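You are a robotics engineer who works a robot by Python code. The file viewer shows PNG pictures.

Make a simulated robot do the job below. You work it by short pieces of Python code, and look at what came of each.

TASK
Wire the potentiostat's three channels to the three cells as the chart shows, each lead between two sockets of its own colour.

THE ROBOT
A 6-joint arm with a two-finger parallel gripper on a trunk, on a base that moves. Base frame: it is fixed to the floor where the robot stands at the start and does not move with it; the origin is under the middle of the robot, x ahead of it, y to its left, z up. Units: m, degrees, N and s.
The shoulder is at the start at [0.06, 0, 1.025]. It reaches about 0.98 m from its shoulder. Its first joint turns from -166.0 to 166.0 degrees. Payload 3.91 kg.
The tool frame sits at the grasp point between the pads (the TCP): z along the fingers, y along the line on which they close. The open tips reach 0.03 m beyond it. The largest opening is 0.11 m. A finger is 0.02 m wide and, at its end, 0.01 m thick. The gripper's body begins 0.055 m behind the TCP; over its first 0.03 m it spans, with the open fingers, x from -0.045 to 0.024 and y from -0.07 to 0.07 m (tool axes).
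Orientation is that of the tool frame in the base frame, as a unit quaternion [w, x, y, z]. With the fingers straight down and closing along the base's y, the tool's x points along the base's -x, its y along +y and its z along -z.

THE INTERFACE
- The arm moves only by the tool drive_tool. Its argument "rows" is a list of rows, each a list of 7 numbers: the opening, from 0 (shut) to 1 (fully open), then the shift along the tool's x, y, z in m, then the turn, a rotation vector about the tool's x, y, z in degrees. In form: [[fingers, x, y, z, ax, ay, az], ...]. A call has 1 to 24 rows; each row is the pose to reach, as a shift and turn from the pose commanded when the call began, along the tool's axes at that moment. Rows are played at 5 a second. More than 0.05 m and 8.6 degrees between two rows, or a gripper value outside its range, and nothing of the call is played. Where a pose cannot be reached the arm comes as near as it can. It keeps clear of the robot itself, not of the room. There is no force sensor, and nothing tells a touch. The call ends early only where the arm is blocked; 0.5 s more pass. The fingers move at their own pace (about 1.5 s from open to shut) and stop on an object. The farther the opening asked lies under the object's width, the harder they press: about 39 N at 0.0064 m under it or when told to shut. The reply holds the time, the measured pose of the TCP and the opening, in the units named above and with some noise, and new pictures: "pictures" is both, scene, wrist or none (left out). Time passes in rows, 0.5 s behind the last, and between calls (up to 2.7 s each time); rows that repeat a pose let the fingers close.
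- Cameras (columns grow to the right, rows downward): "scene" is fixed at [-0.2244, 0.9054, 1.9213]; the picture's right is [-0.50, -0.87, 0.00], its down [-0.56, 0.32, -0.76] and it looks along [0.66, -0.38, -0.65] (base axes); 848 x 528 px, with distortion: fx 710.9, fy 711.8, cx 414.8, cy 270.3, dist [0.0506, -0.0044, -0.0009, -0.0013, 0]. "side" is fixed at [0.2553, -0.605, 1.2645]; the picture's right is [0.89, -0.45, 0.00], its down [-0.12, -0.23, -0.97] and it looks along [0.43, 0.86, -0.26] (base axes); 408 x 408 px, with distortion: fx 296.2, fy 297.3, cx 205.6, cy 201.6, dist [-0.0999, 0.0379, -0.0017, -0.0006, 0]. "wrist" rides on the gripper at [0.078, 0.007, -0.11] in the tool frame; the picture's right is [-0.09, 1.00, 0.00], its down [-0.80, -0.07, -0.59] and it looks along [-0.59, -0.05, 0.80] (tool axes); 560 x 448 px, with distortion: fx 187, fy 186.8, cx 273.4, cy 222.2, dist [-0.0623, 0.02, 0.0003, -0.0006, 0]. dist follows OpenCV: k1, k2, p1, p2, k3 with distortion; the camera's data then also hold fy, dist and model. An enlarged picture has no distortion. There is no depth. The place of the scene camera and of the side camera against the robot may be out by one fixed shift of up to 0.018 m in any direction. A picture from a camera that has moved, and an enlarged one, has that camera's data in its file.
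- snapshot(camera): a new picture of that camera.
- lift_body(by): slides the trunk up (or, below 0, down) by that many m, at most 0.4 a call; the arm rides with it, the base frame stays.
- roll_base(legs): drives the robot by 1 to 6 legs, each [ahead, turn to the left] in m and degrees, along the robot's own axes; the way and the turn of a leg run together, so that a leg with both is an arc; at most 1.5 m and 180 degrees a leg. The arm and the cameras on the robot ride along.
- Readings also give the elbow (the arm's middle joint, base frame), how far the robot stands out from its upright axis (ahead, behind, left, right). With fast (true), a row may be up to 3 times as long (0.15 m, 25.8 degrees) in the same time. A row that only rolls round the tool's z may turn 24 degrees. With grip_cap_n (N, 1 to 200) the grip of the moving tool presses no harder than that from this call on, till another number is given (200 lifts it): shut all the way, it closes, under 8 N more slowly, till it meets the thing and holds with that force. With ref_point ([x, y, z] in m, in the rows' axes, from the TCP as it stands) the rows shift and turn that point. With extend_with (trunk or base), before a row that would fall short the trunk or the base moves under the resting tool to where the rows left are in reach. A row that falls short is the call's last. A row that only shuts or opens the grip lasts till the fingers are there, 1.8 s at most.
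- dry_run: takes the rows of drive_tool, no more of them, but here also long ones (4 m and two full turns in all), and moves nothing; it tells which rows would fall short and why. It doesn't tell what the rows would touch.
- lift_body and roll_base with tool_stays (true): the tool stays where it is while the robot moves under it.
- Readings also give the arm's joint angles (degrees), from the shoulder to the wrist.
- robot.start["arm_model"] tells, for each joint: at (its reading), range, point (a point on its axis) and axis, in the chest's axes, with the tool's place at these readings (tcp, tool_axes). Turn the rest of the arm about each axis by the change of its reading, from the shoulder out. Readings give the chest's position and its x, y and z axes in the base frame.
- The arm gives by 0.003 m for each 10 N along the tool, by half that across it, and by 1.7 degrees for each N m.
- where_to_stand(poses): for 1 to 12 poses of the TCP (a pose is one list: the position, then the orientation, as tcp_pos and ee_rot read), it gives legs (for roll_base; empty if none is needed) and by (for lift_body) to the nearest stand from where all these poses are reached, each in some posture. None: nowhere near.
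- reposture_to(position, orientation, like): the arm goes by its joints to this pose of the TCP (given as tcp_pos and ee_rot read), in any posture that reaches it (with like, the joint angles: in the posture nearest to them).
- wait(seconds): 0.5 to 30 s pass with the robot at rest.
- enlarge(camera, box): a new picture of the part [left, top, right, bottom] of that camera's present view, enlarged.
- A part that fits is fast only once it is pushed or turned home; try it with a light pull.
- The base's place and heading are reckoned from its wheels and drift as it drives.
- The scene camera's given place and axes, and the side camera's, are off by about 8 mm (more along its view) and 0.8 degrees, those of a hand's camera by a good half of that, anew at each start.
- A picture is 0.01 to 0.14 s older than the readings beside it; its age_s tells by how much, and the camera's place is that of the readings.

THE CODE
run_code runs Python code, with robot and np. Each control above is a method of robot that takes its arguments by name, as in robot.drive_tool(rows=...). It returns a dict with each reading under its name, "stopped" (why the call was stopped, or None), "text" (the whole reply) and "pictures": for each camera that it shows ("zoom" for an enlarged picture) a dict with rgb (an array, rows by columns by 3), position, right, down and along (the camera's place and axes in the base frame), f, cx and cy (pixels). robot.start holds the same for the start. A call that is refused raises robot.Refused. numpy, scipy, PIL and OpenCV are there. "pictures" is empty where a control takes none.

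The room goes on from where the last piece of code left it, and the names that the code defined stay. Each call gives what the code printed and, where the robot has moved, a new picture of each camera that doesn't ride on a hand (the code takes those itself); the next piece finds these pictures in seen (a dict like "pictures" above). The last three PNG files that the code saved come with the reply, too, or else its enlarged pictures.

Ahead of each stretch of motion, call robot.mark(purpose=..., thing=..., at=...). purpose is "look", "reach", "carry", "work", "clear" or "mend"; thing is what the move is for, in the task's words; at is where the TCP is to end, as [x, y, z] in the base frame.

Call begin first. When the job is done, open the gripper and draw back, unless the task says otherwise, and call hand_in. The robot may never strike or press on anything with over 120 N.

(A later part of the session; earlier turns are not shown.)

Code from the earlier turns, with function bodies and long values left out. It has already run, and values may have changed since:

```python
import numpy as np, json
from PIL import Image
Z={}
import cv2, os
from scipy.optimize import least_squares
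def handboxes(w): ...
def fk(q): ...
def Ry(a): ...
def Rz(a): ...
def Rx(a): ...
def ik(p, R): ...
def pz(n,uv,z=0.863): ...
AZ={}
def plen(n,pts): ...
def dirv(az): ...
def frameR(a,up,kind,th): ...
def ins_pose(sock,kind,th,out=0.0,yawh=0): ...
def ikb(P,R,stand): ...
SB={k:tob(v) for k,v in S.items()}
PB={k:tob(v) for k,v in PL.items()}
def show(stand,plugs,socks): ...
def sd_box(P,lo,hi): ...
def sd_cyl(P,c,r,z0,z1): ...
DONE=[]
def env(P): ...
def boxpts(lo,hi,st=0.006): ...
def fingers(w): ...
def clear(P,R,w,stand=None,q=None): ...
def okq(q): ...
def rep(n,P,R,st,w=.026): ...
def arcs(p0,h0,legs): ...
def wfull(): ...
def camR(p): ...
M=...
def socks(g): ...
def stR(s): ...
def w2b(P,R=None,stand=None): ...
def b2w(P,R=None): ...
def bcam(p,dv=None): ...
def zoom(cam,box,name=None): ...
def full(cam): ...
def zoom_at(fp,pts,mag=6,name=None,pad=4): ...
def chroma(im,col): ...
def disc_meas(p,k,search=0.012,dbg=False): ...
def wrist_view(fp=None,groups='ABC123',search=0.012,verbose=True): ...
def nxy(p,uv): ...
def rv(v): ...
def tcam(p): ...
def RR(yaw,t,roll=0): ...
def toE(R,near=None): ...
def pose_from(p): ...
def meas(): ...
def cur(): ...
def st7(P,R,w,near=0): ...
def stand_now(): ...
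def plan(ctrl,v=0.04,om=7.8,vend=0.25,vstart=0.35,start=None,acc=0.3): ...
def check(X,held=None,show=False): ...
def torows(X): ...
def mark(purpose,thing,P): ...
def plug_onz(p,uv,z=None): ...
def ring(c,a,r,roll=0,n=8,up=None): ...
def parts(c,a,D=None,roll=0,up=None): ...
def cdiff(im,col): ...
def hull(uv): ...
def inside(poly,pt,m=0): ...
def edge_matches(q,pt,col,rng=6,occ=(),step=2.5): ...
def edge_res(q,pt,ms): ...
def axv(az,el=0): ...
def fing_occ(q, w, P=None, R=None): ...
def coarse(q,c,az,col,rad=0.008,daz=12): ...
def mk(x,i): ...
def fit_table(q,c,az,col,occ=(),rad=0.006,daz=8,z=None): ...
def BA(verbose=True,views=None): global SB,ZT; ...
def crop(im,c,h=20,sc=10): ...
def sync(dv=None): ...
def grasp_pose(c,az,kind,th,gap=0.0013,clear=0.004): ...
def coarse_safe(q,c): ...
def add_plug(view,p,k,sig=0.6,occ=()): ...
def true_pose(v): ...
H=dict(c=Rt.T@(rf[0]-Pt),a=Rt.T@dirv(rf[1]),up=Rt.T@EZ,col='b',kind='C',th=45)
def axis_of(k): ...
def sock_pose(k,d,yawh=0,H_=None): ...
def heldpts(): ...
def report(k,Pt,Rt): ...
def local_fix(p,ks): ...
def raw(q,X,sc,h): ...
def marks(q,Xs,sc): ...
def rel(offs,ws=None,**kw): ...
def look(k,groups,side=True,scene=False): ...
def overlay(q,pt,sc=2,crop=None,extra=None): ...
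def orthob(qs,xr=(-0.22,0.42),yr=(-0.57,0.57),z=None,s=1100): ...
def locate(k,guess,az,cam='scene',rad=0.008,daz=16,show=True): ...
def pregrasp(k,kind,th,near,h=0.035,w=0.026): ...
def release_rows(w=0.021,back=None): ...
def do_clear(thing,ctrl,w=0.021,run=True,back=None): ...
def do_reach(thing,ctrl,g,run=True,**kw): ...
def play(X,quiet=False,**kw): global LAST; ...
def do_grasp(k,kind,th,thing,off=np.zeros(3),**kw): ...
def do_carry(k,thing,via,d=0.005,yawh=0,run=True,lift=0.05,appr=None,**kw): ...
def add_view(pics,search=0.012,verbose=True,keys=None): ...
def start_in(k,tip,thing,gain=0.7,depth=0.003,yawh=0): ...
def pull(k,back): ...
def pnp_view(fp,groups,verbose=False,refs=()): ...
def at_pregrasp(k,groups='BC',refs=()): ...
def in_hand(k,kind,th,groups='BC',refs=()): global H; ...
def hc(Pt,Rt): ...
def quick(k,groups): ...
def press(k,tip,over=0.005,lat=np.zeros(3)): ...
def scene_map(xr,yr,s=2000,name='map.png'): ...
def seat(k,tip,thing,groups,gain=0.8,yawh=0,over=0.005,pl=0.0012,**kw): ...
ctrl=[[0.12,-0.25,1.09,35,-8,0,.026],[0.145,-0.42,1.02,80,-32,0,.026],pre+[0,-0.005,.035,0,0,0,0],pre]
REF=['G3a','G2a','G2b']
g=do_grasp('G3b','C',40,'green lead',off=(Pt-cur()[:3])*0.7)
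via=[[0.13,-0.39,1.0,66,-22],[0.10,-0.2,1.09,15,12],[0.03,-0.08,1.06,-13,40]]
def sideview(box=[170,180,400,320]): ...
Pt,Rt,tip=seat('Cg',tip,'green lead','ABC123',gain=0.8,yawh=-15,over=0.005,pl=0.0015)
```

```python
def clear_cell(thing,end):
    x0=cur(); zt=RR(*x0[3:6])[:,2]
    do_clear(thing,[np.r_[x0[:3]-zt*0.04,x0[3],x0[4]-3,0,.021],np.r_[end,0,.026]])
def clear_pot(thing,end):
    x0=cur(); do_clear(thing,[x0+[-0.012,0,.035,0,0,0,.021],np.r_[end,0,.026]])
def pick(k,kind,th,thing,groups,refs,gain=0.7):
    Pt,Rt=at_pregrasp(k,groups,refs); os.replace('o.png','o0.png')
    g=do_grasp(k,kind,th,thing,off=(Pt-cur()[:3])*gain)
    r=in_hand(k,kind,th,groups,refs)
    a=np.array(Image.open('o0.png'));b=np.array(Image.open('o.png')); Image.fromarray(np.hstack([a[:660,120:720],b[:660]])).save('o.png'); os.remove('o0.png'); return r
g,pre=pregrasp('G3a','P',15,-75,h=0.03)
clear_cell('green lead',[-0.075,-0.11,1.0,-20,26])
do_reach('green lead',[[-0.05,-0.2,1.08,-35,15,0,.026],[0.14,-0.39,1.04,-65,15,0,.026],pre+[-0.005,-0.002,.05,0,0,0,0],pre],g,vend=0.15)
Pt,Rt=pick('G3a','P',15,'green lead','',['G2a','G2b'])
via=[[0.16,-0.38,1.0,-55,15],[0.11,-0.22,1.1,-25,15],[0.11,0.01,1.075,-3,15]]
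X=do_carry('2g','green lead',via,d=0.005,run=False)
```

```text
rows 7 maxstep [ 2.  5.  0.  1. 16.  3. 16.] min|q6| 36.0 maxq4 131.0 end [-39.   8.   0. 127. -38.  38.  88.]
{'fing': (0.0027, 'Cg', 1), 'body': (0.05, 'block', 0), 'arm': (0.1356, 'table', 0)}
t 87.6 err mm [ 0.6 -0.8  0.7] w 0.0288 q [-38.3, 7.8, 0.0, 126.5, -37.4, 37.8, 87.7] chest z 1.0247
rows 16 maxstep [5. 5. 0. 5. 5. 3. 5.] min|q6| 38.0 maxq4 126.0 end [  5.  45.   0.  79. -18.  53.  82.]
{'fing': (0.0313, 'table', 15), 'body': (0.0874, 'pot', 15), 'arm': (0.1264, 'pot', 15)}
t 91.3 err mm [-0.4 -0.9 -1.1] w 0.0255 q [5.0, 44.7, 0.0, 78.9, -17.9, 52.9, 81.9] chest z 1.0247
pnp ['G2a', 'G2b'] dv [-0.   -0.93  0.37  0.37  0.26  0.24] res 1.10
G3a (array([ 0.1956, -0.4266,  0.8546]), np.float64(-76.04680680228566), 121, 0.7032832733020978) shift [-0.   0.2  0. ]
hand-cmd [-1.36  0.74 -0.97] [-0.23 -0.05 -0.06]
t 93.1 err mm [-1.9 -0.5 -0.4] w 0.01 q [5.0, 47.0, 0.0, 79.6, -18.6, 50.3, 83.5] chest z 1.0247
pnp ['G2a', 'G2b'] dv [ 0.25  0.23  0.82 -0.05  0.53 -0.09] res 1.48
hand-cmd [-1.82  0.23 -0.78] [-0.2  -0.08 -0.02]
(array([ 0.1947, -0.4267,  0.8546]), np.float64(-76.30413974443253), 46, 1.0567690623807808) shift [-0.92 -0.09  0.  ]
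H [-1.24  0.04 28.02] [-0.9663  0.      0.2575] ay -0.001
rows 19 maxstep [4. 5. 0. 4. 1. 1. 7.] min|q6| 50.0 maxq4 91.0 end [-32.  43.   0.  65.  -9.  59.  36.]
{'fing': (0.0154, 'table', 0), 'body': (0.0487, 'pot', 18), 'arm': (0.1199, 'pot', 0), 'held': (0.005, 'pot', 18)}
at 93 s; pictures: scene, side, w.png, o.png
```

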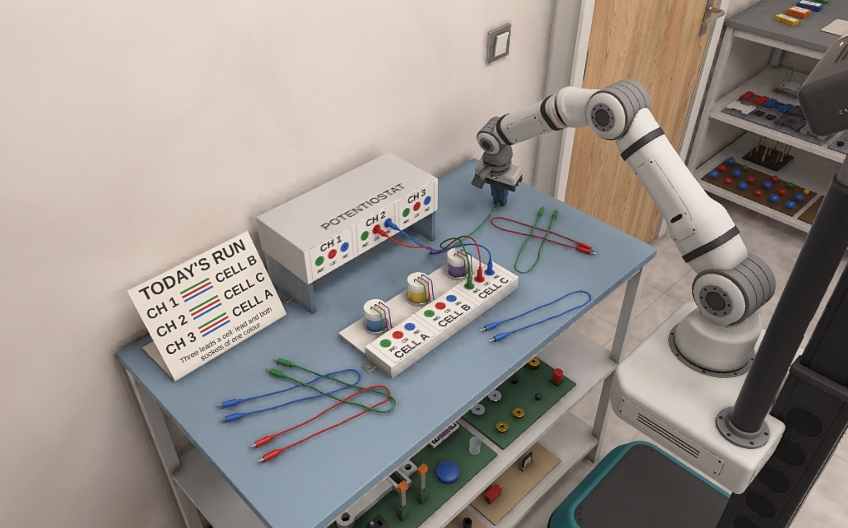

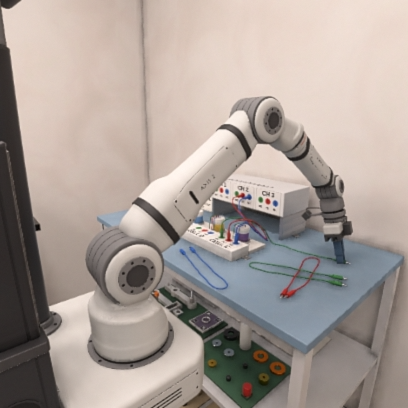

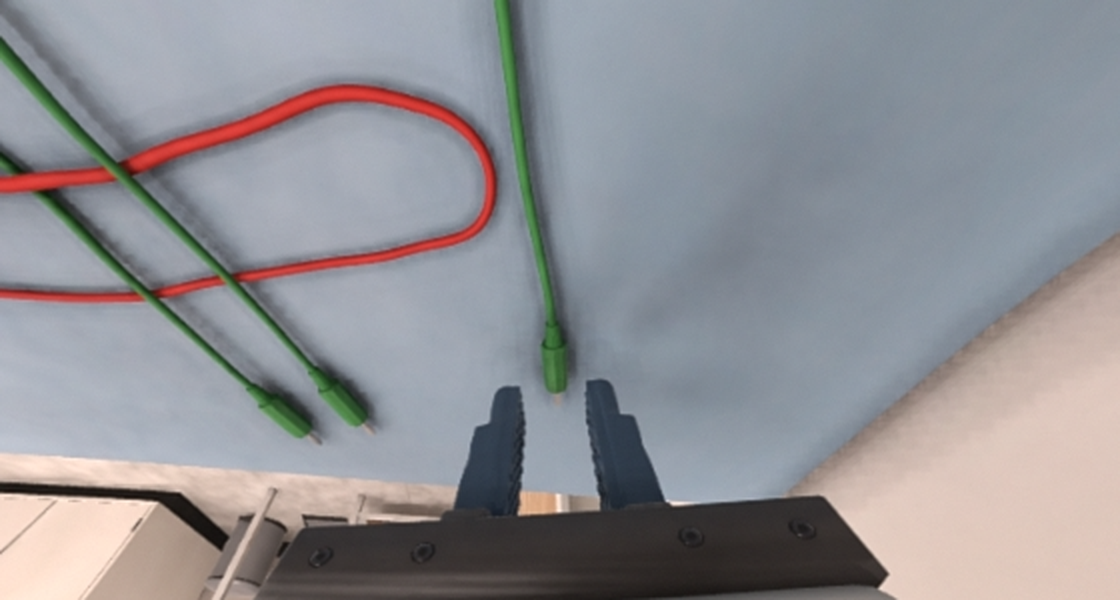

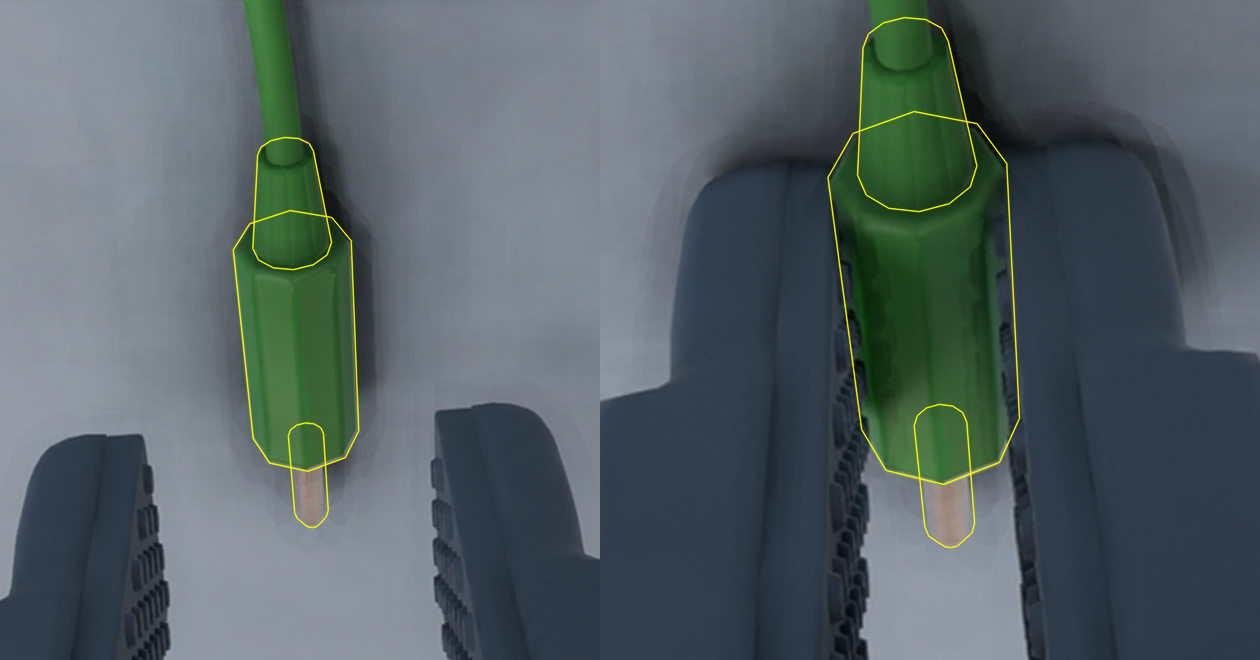

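```python
X=do_carry('2g','green lead',via,d=0.005)
Pt,Rt,tip=look('2g','123',scene=True); hc(Pt,Rt); sideview()
```

```text
rows 19 maxstep [4. 5. 0. 4. 1. 1. 7.] min|q6| 50.0 maxq4 91.0 end [-32.  43.   0.  65.  -9.  59.  36.]
{'fing': (0.0154, 'table', 0), 'body': (0.0487, 'pot', 18), 'arm': (0.1199, 'pot', 0), 'held': (0.005, 'pot', 18)}
t 97.4 err mm [1.5 0.1 1.9] w 0.01 q [-31.4, 43.6, 0.0, 64.3, -9.3, 59.7, 36.4] chest z 1.0248
pnp ['1g', '1r', '1b', '3g', '3r', '3b'] dv [ 0.29  0.03  0.4  -0.    1.4  -1.61] res 0.32
2g tip-socket mm [-4.42  0.08  0.92] axis [ 1.     -0.008  -0.0003]
side shift px [0.17 0.07] 3
scene shift px [ 0.09 -0.24] 3
   hand-cmd [0.59 0.38 0.93] [-0.46 -0.01 -0.05]
at 97 s; pictures: scene, side, o.png, side.png
```

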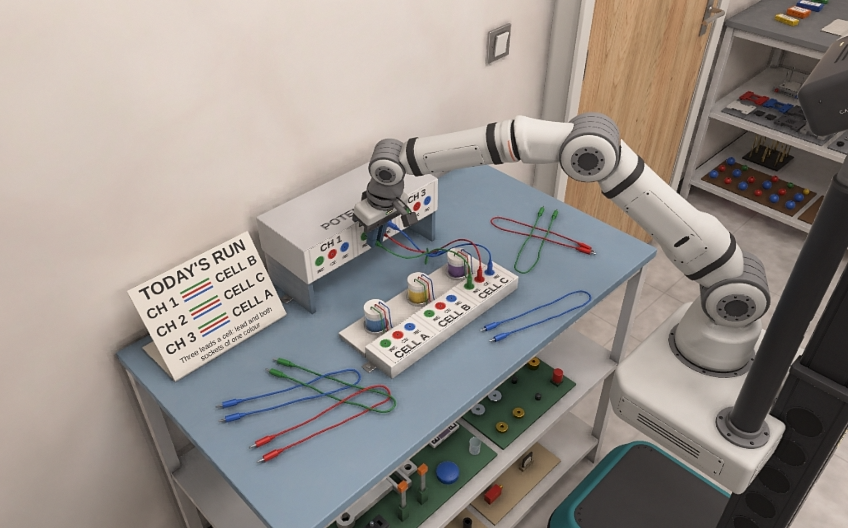

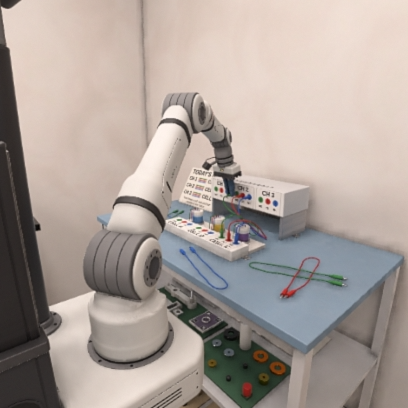

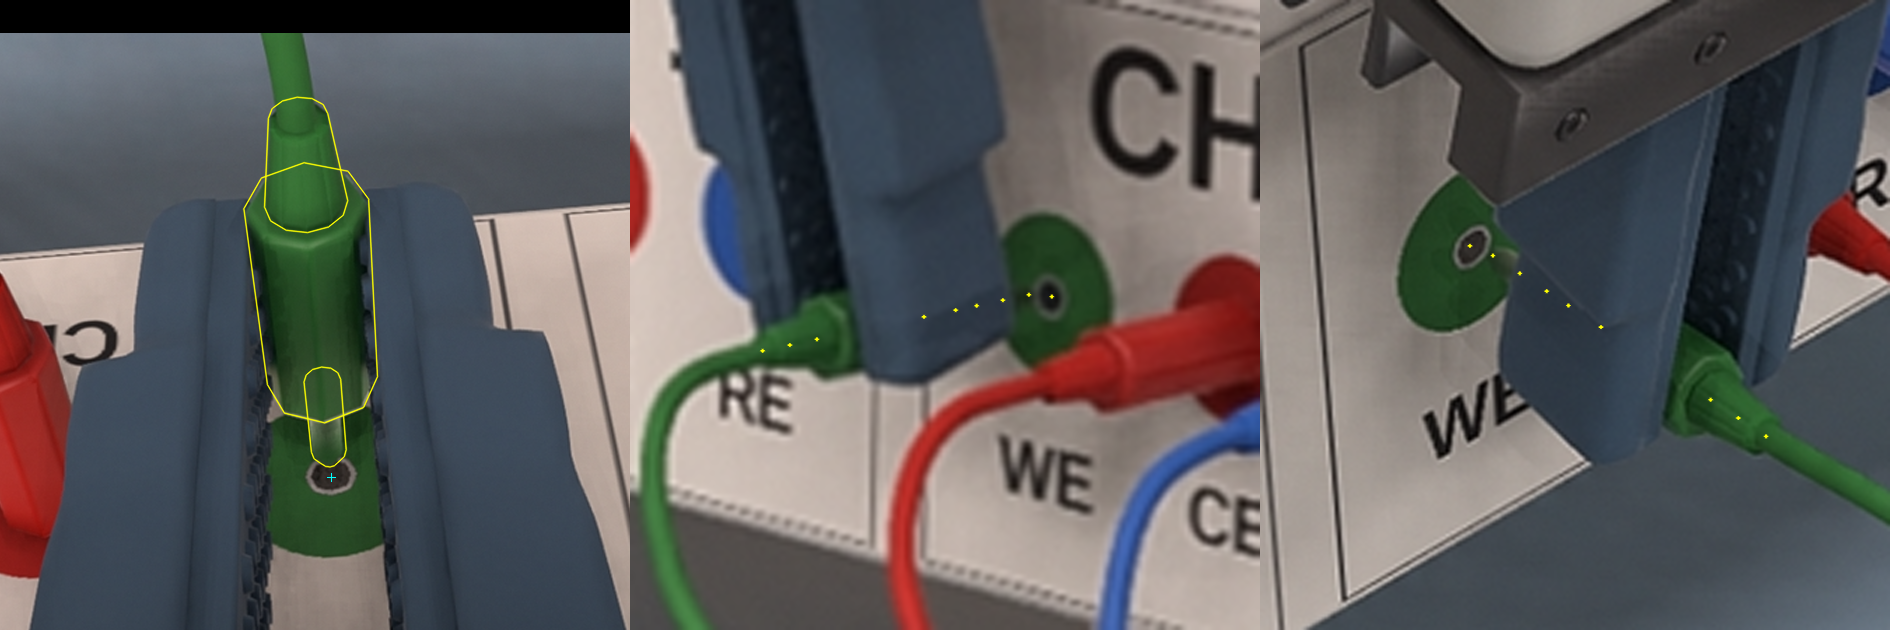

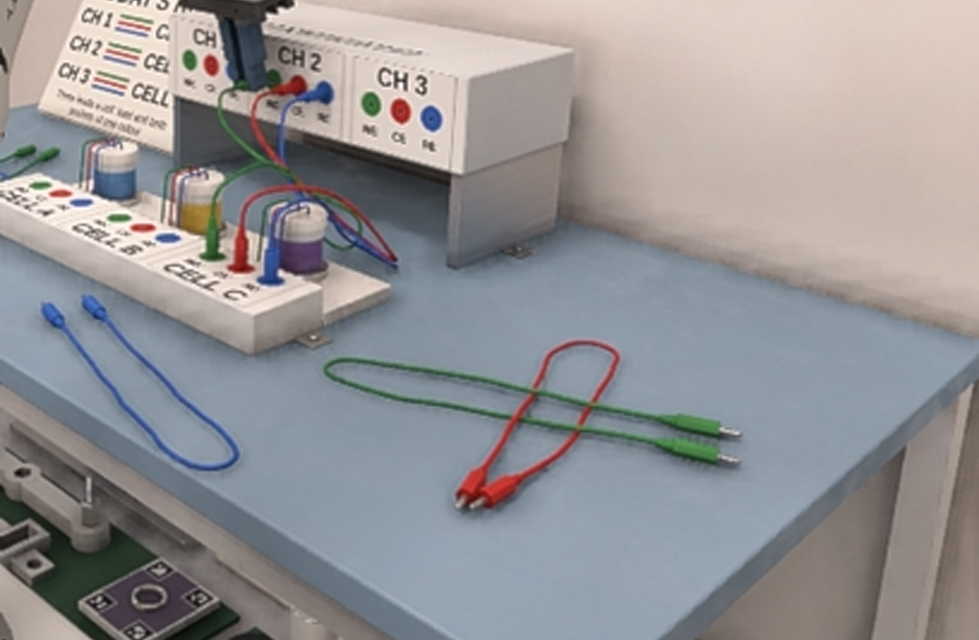

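```python
Pt,Rt,tip=seat('2g',tip,'green lead','123',gain=0.7,pl=0.001)
fs=full('scene'); fd=full('side'); c=np.array([-0.08,-0.418,M['zp']])
a=zoom_at(fs,[c]); b=zoom_at(fd,[c])
Image.fromarray(np.hstack([cv2.resize(raw(bcam(a),c,1,100)['rgb'],None,fx=3,fy=3,interpolation=cv2.INTER_CUBIC),cv2.resize(raw(bcam(b),c,1,100)['rgb'],None,fx=3,fy=3,interpolation=cv2.INTER_CUBIC)])).save('o2.png')
scene_map((-0.2,0.22),(-0.54,0.0),1800)
```

```text
pnp ['1g', '1r', '1b', '3g', '3r', '3b'] dv [ 0.29  0.03  0.4  -0.    1.39 -1.6 ] res 0.31
2g tip-socket mm [-4.42  0.08  0.92] axis [ 1.     -0.008  -0.0003]
t 98.5 err mm [ 0.6 -0.3  0.4] w 0.01 q [-31.0, 44.7, 0.0, 62.5, -9.0, 60.4, 35.7] chest z 1.0242
pnp ['1g', '1r', '1b', '3g', '3r', '3b'] dv [-0.41  0.05  0.24  0.04 -0.01  1.16] res 0.14
2g tip-socket mm [2.42 0.1  0.27] axis [ 1.     -0.0056 -0.0006]
   hand-cmd [-0.78  0.35  0.94] [-0.32 -0.04  0.  ]
t 99.8 err mm [-5.  -0.4  2.2] w 0.01 q [-30.4, 47.1, 0.0, 57.9, -8.2, 63.1, 34.4] chest z 1.0253
pnp ['1g', '1r', '1b', '3g', '3r', '3b'] dv [ 0.56 -0.21  0.1   0.11  0.67 -0.1 ] res 0.14
2g tip-socket mm [13.39  0.09  0.21] axis [ 0.9999 -0.006  -0.0142]
   hand-cmd [-5.83  0.42  1.48] [-0.34 -0.81 -0.03]
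NOT HOME
pnp ['1g', '1r', '1b', '3g', '3r', '3b'] dv [ 0.55 -0.21  0.1   0.11  0.68 -0.1 ] res 0.16
2g tip-socket mm [13.39  0.09  0.21] axis [ 0.9999 -0.006  -0.0142]
side shift px [0.16 0.06] 4
at 100 s; pictures: scene, side, o.png, o2.png, map.png
```

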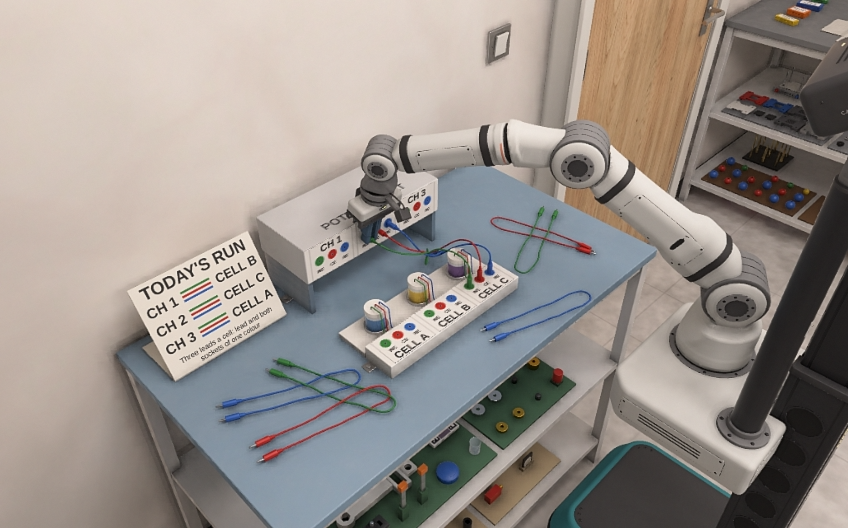

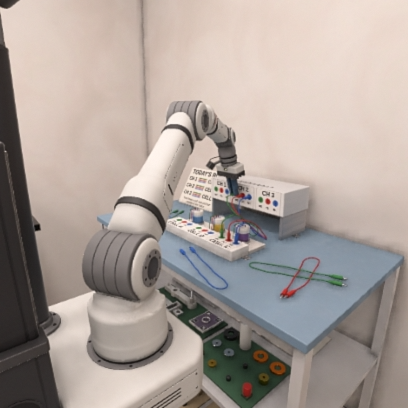

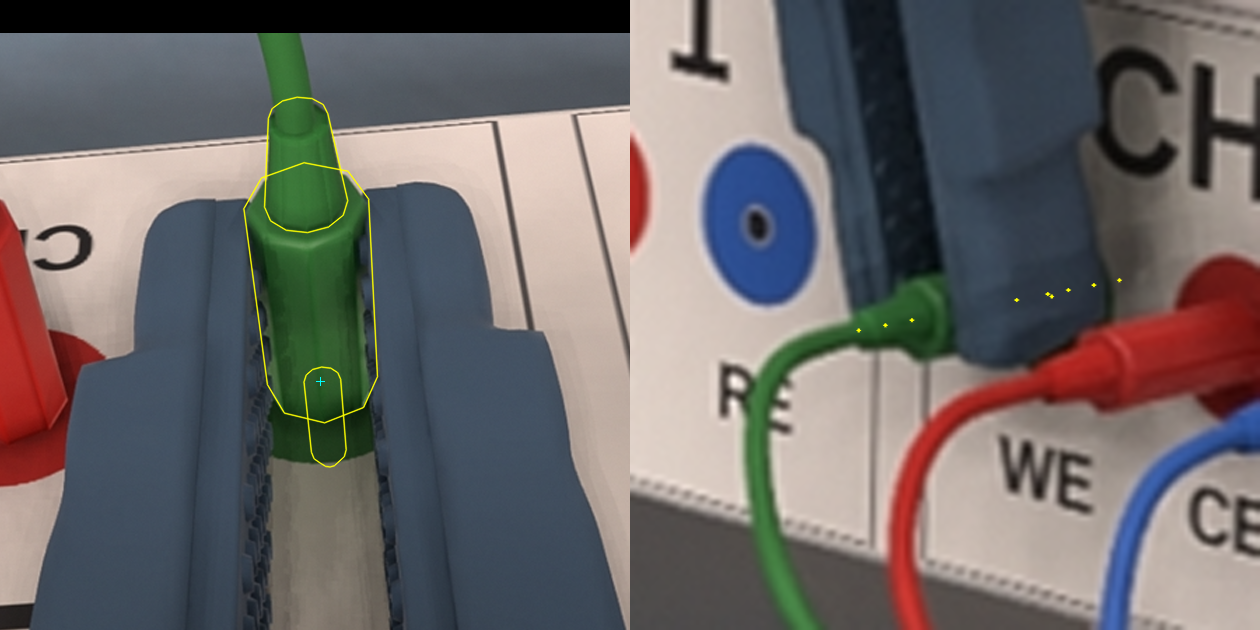

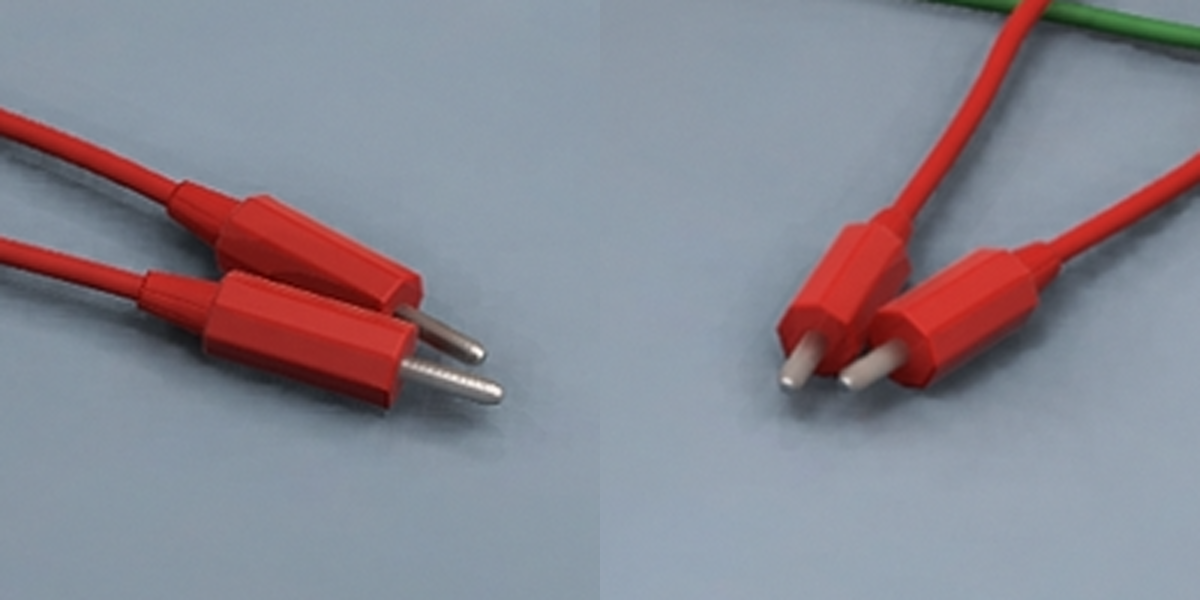

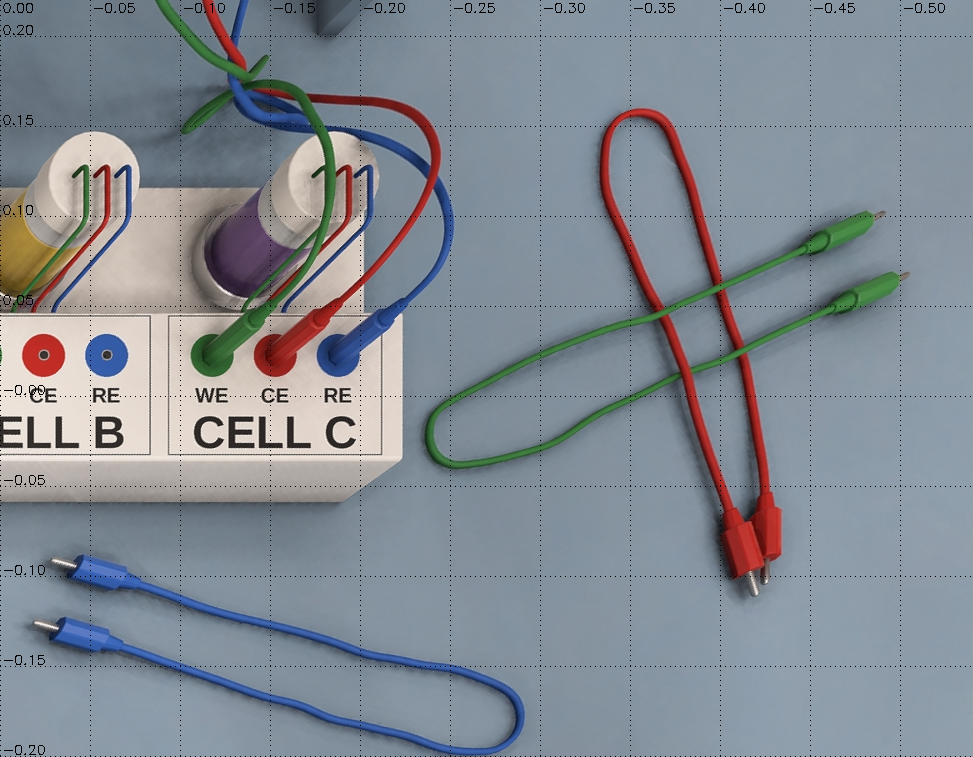

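```python
def finish(k,groups,extra=0.0015,pl=0.001,neutral=-0.0004,**kw):
    ax=axis_of(k); Pt,Rt,t0=quick(k,groups)
    rel([ax*extra]); Pt,Rt,t1=quick(k,groups); o1=hc(Pt,Rt); adv=(t1-t0)@ax; print('advance',adv*1e3)
    if adv>extra*0.6: return Pt,Rt,t1
    pull(k,-(o1@ax-neutral)+pl); Pt,Rt,tip=look(k,groups,**kw); hc(Pt,Rt)
    if (tip-t1)@ax>-0.0003: DONE.append(k); print('SEATED',k)
    return Pt,Rt,tip
Pt,Rt,tip=finish('2g','123')
```

```text
pnp ['1g', '1r', '1b', '3g', '3r', '3b'] dv [ 0.55 -0.21  0.1   0.11  0.68 -0.1 ] res 0.17
2g tip-socket mm [13.39  0.09  0.21] axis [ 0.9999 -0.006  -0.0142]
t 100.2 err mm [-6.4 -0.5  2.2] w 0.01 q [-30.3, 47.3, 0.0, 57.5, -8.1, 63.5, 34.3] chest z 1.0253
pnp ['1g', '1r', '1b', '3g', '3r', '3b'] dv [-0.44 -1.71  0.22  0.58  0.58  1.73] res 0.27
2g tip-socket mm [13.41  0.1   0.2 ] axis [ 0.9999 -0.0055 -0.0147]
   hand-cmd [-7.29  0.43  1.5 ] [-0.32 -0.84 -0.06]
advance 0.02004428135443659
t 101.0 err mm [ 1.1 -0.5  1.7] w 0.01 q [-30.6, 46.2, 0.0, 59.6, -8.8, 61.5, 35.0] chest z 1.0251
pnp ['1g', '1r', '1b', '3g', '3r', '3b'] dv [-0.13 -0.16  0.15 -0.1  -2.25 -0.78] res 0.43
2g tip-socket mm [13.36  0.01  0.29] axis [ 1.     -0.0055 -0.0018]
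side shift px [0.16 0.06] 4
   hand-cmd [0.2  0.27 1.13] [-0.31 -0.1   0.08]
SEATED 2g
at 101 s; pictures: scene, side, o.png
```

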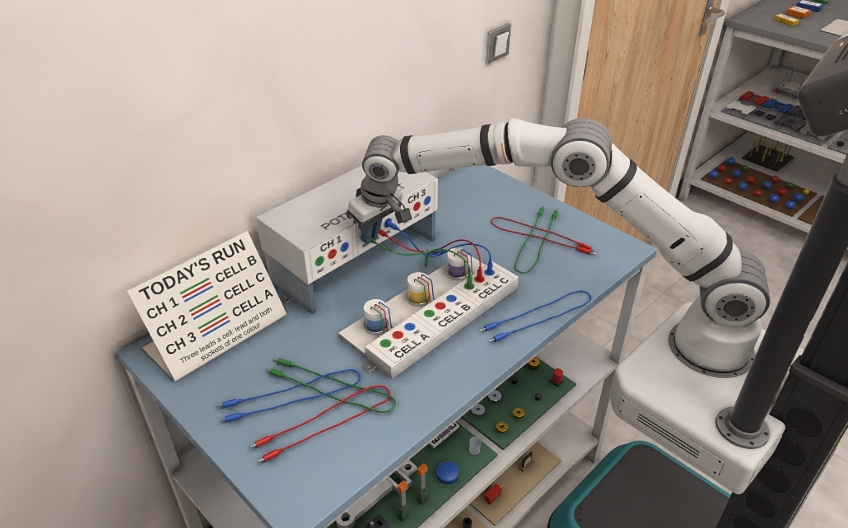

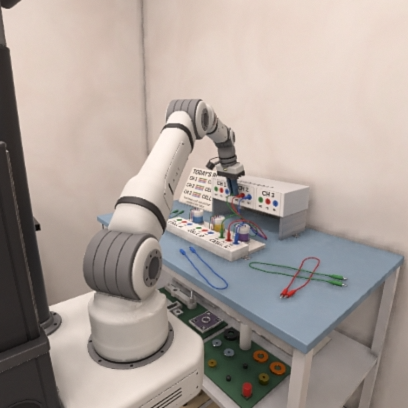

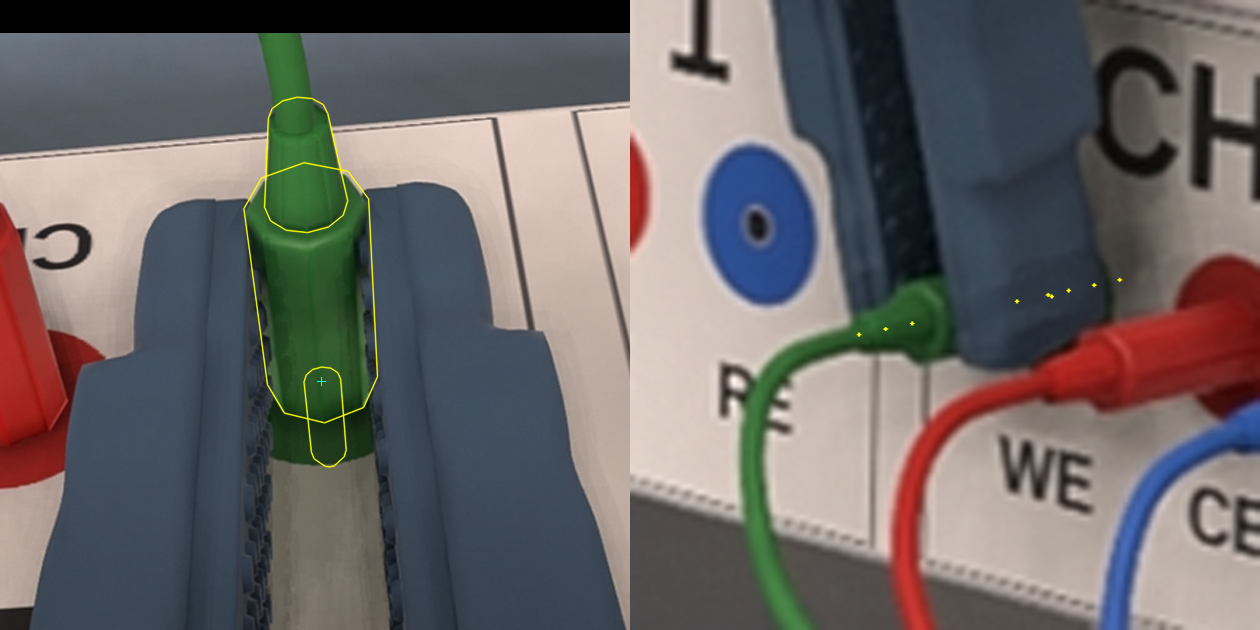

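```python
for k in ['G2a','G2b']: locate(k,PB[k],AZ[k],show=False,rad=0.004,daz=4)
locate('R2b',(-0.084,-0.412),-162,show=False,rad=0.004,daz=4); locate('R2a',(-0.077,-0.425),178,show=True,rad=0.003,daz=4)
g,pre=pregrasp('G2a','P',15,-66,h=0.03)
clear_pot('green lead',[0.14,-0.015,1.085,-6,15])
do_reach('green lead',[[0.10,-0.22,1.1,-28,15,0,.026],[0.085,-0.43,1.03,-58,15,0,.026],pre+[0,0,.04,0,0,0,0],pre],g,vend=0.15)
Pt,Rt=pick('G2a','P',15,'green lead','',['G2b','R2b'])
via=[[0.09,-0.41,0.99,-50,15],[0.11,-0.25,1.06,-22,15],[0.125,-0.11,1.05,-3,15]]
X=do_carry('3g','green lead',via,d=0.005,run=False)
```

```text
G2a scene (array([ 0.0907, -0.4664,  0.8546]), np.float64(-66.13863035434622), 45, 0.31339306626892055)
G2b scene (array([ 0.0574, -0.481 ,  0.8546]), np.float64(-66.6049118465306), 43, 0.48771589079194805)
R2b scene (array([-0.0854, -0.4121,  0.8546]), np.float64(-162.3592524774077), 44, 0.23704565590583881)
R2a scene (array([-0.078 , -0.4246,  0.8546]), np.float64(179.64696991308608), 40, 0.1890567406229339)
rows 6 maxstep [1. 4. 0. 3. 0. 1. 1.] min|q6| 61.0 maxq4 69.0 end [-29.  35.   0.  69. -10.  64.  39.]
{'fing': (0.0026, '2g', 1), 'body': (0.0434, 'pot', 0), 'arm': (0.1299, 'pot', 0)}
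t 103.3 err mm [ 0.5 -1.5  2.6] w 0.0259 q [-28.9, 34.4, 0.0, 68.9, -9.7, 64.9, 39.4] chest z 1.0251
rows 16 maxstep [4. 3. 0. 5. 1. 3. 4.] min|q6| 38.0 maxq4 104.0 end [ 10.  32.   0. 104. -21.  38.  72.]
{'fing': (0.0313, 'table', 15), 'body': (0.1098, 'table', 15), 'arm': (0.1959, 'table', 15)}
t 106.8 err mm [-1.7 -0.3 -0.7] w 0.0259 q [10.6, 31.4, 0.0, 104.0, -20.4, 37.7, 72.0] chest z 1.0252
G2a (array([ 0.0906, -0.468 ,  0.8546]), np.float64(-65.52541766952218), 143, 0.5842634736360237) shift [-0.1 -1.5  0. ]
hand-cmd [-2.58 -1.09 -0.43] [-0.21 -0.09  0.32]
t 108.6 err mm [-2.9  1.2  0.5] w 0.0101 q [10.6, 34.3, 0.0, 104.7, -22.1, 34.4, 73.6] chest z 1.0251
hand-cmd [-3.89  0.21 -0.61] [-0.32 -0.14  0.19]
(array([ 0.0888, -0.4676,  0.8546]), np.float64(-65.86061657821799), 51, 1.0186196897907802) shift [-1.79  0.35  0.  ]
H [-2.19 -0.03 28.06] [-0.9666  0.      0.2564] ay -0.0003
rows 16 maxstep [3. 3. 0. 3. 2. 3. 6.] min|q6| 34.0 maxq4 105.0 end [-22.  34.   0.  81.  -7.  51.  26.]
{'fing': (0.0147, 'table', 0), 'body': (0.0487, 'pot', 15), 'arm': (0.1385, 'pot', 15), 'held': (0.005, 'pot', 15)}
at 109 s; pictures: scene, side, loc.png, w.png, o.png
```

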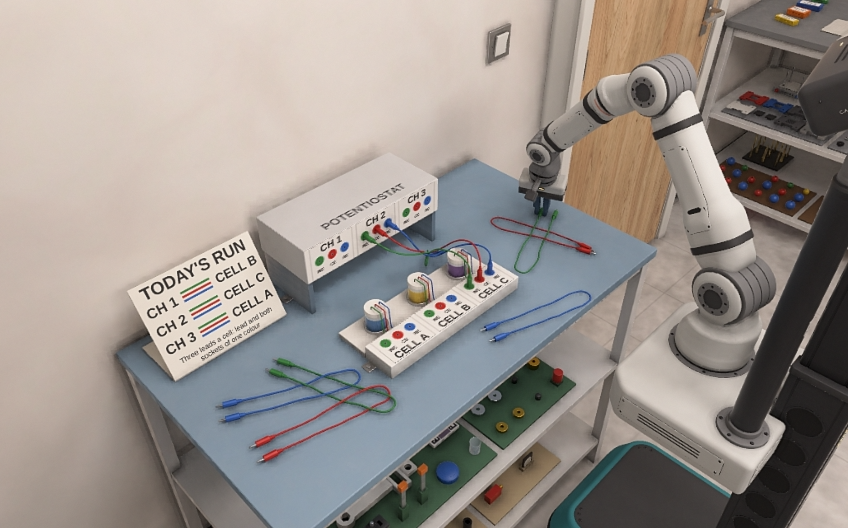

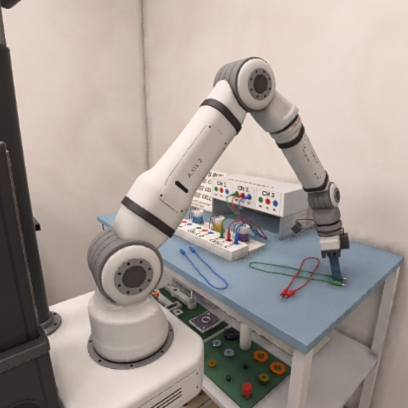

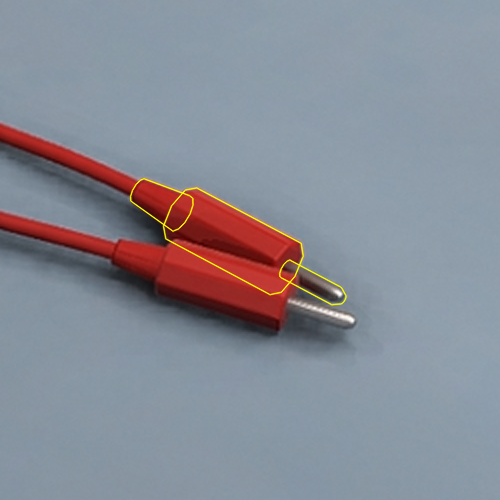

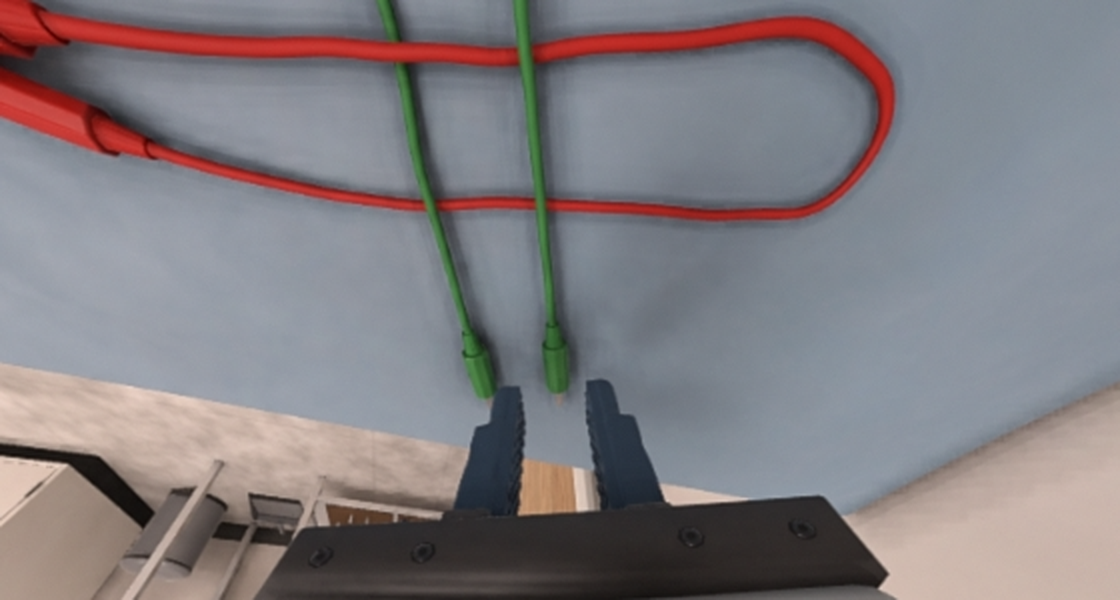

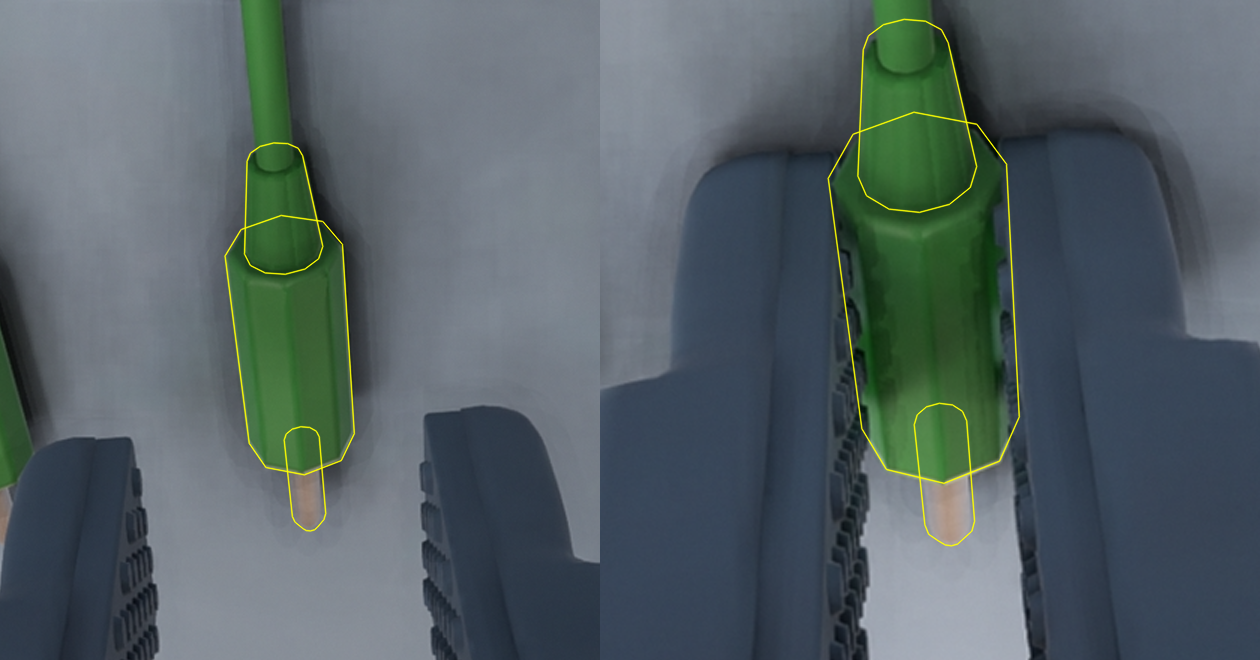

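```python
X=do_carry('3g','green lead',via,d=0.006)
Pt,Rt,tip=look('3g','123',scene=True); hc(Pt,Rt); sideview()
```

```text
rows 16 maxstep [3. 3. 0. 3. 2. 3. 6.] min|q6| 34.0 maxq4 105.0 end [-22.  34.   0.  81.  -7.  51.  26.]
{'fing': (0.0147, 'table', 0), 'body': (0.0489, 'pot', 15), 'arm': (0.1389, 'pot', 15), 'held': (0.006, 'pot', 15)}
t 112.3 err mm [-0.3 -0.7  0.8] w 0.0101 q [-21.4, 34.1, 0.0, 81.4, -7.3, 50.9, 26.6] chest z 1.0252
pnp ['1r', '1b', '3b'] dv [-0.1  -0.25 -0.52  0.17  0.26  1.1 ] res 0.18
3g tip-socket mm [-7.03 -1.4   1.07] axis [ 1.     -0.0079 -0.0017]
side shift px [0.43 0.2 ] 2
   hand-cmd [-0.98 -1.12  1.13] [-0.45 -0.1   0.01]
at 112 s; pictures: scene, side, o.png, side.png
```

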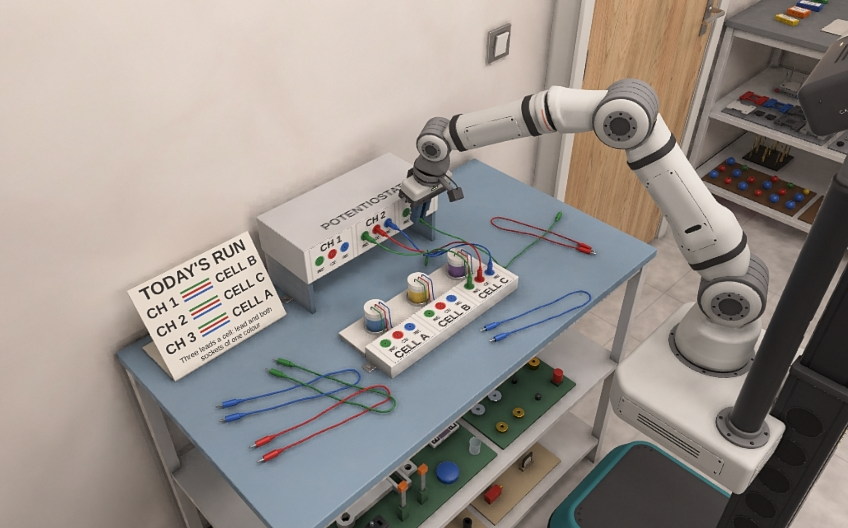

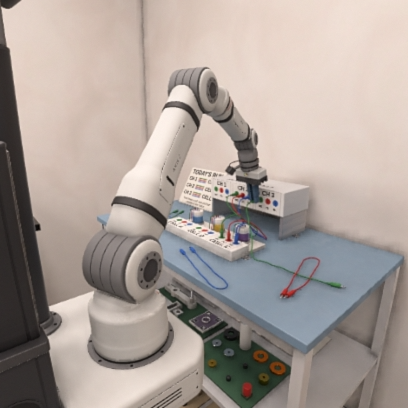

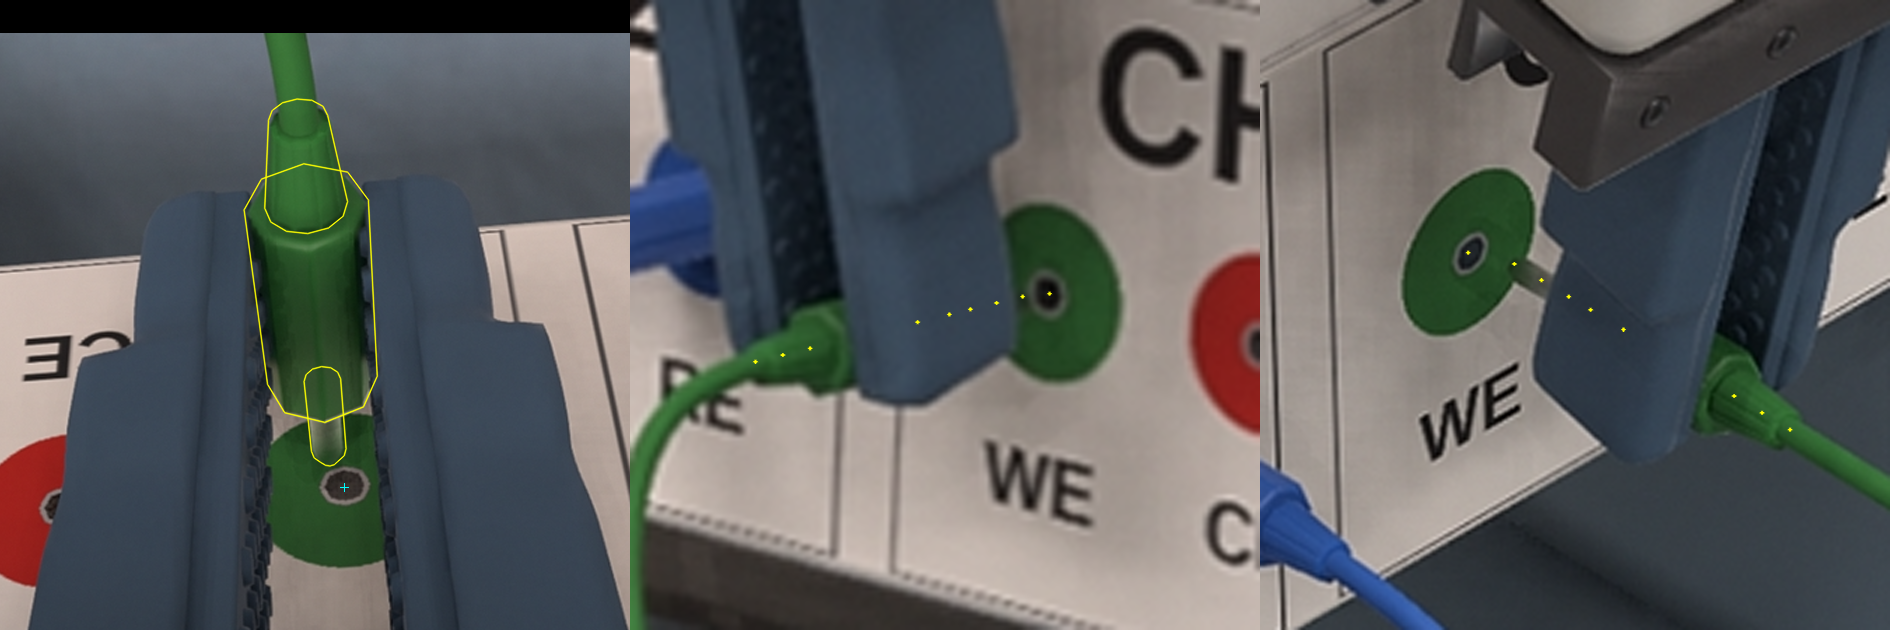

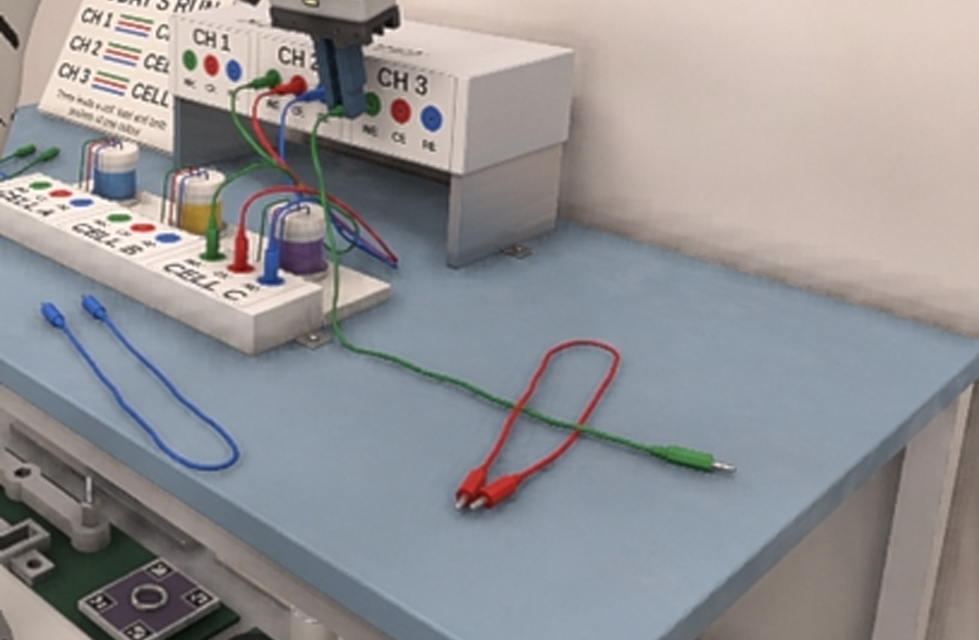

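```python
def refine_H(k,Pt,Rt,use=('side','scene'),apply=True):
    col=H['col']; qs=[]; q=tcam(Z['held']); qs.append((q,fing_occ(q,0.0105),1.0))
    cw=Pt+Rt@H['c']
    for cam in use:
        b=zoom_at(full(cam),[cw]); qb=local_fix(b,[j for j in SB if np.linalg.norm(SB[j]-SB[k])<0.13 and j not in DONE])
        qt=dict(qb); qt['position']=Rt.T@(qb['position']-Pt)
        for a in ('right','down','along'): qt[a]=Rt.T@qb[a]
        occ=fing_occ(qt,0.0105); side=1 if qt['position'][1]>0 else -1
        occ=[o for i,o in enumerate(occ) if i==4 or (i%2==0)==(side>0)]
        qs.append((qt,occ,2.0))
    def g(x):
        Rr=Ry(x[3]*1e3); return parts(H['c']+x[:3],Rr@H['a'],up=Rr@H['up'])
    x=np.zeros(4)
    for rng in (3,2,2):
        MS=[edge_matches(q,g(x),col,rng,occ,step=2.0) for q,occ,w in qs]
        f=lambda x:np.concatenate([edge_res(q,g(x),m)*w/1.5 for (q,occ,w),m in zip(qs,MS)]+[x/np.array([.001,.0002,.001,.0007])])
        s=least_squares(f,x,loss='soft_l1',x_scale=1e-3); x=s.x
    print('refine',[len(m) for m in MS],(x*1e3).round(2),'world',(Rt@x[:3]*1e3).round(2))
    if apply: H['c']=H['c']+x[:3]; H['a']=Ry(x[3]*1e3)@H['a']; H['up']=Ry(x[3]*1e3)@H['up']
refine_H('3g',Pt,Rt)
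Pt,Rt,tip=look('3g','123',scene=True)
```

```text
side shift px [0.45 0.33] 3
scene shift px [0.2  0.02] 1
refine [64, 7, 23] [-0.8   0.07  0.96  1.62] world [ 1.01  0.06 -0.73]
pnp ['1r', '1b', '3b'] dv [-0.09 -0.25 -0.53  0.17  0.24  1.1 ] res 0.18
3g tip-socket mm [-6.03 -1.34 -0.41] axis [ 0.9995 -0.0079 -0.0299]
side shift px [0.42 0.27] 2
at 112 s; pictures: o.png
```

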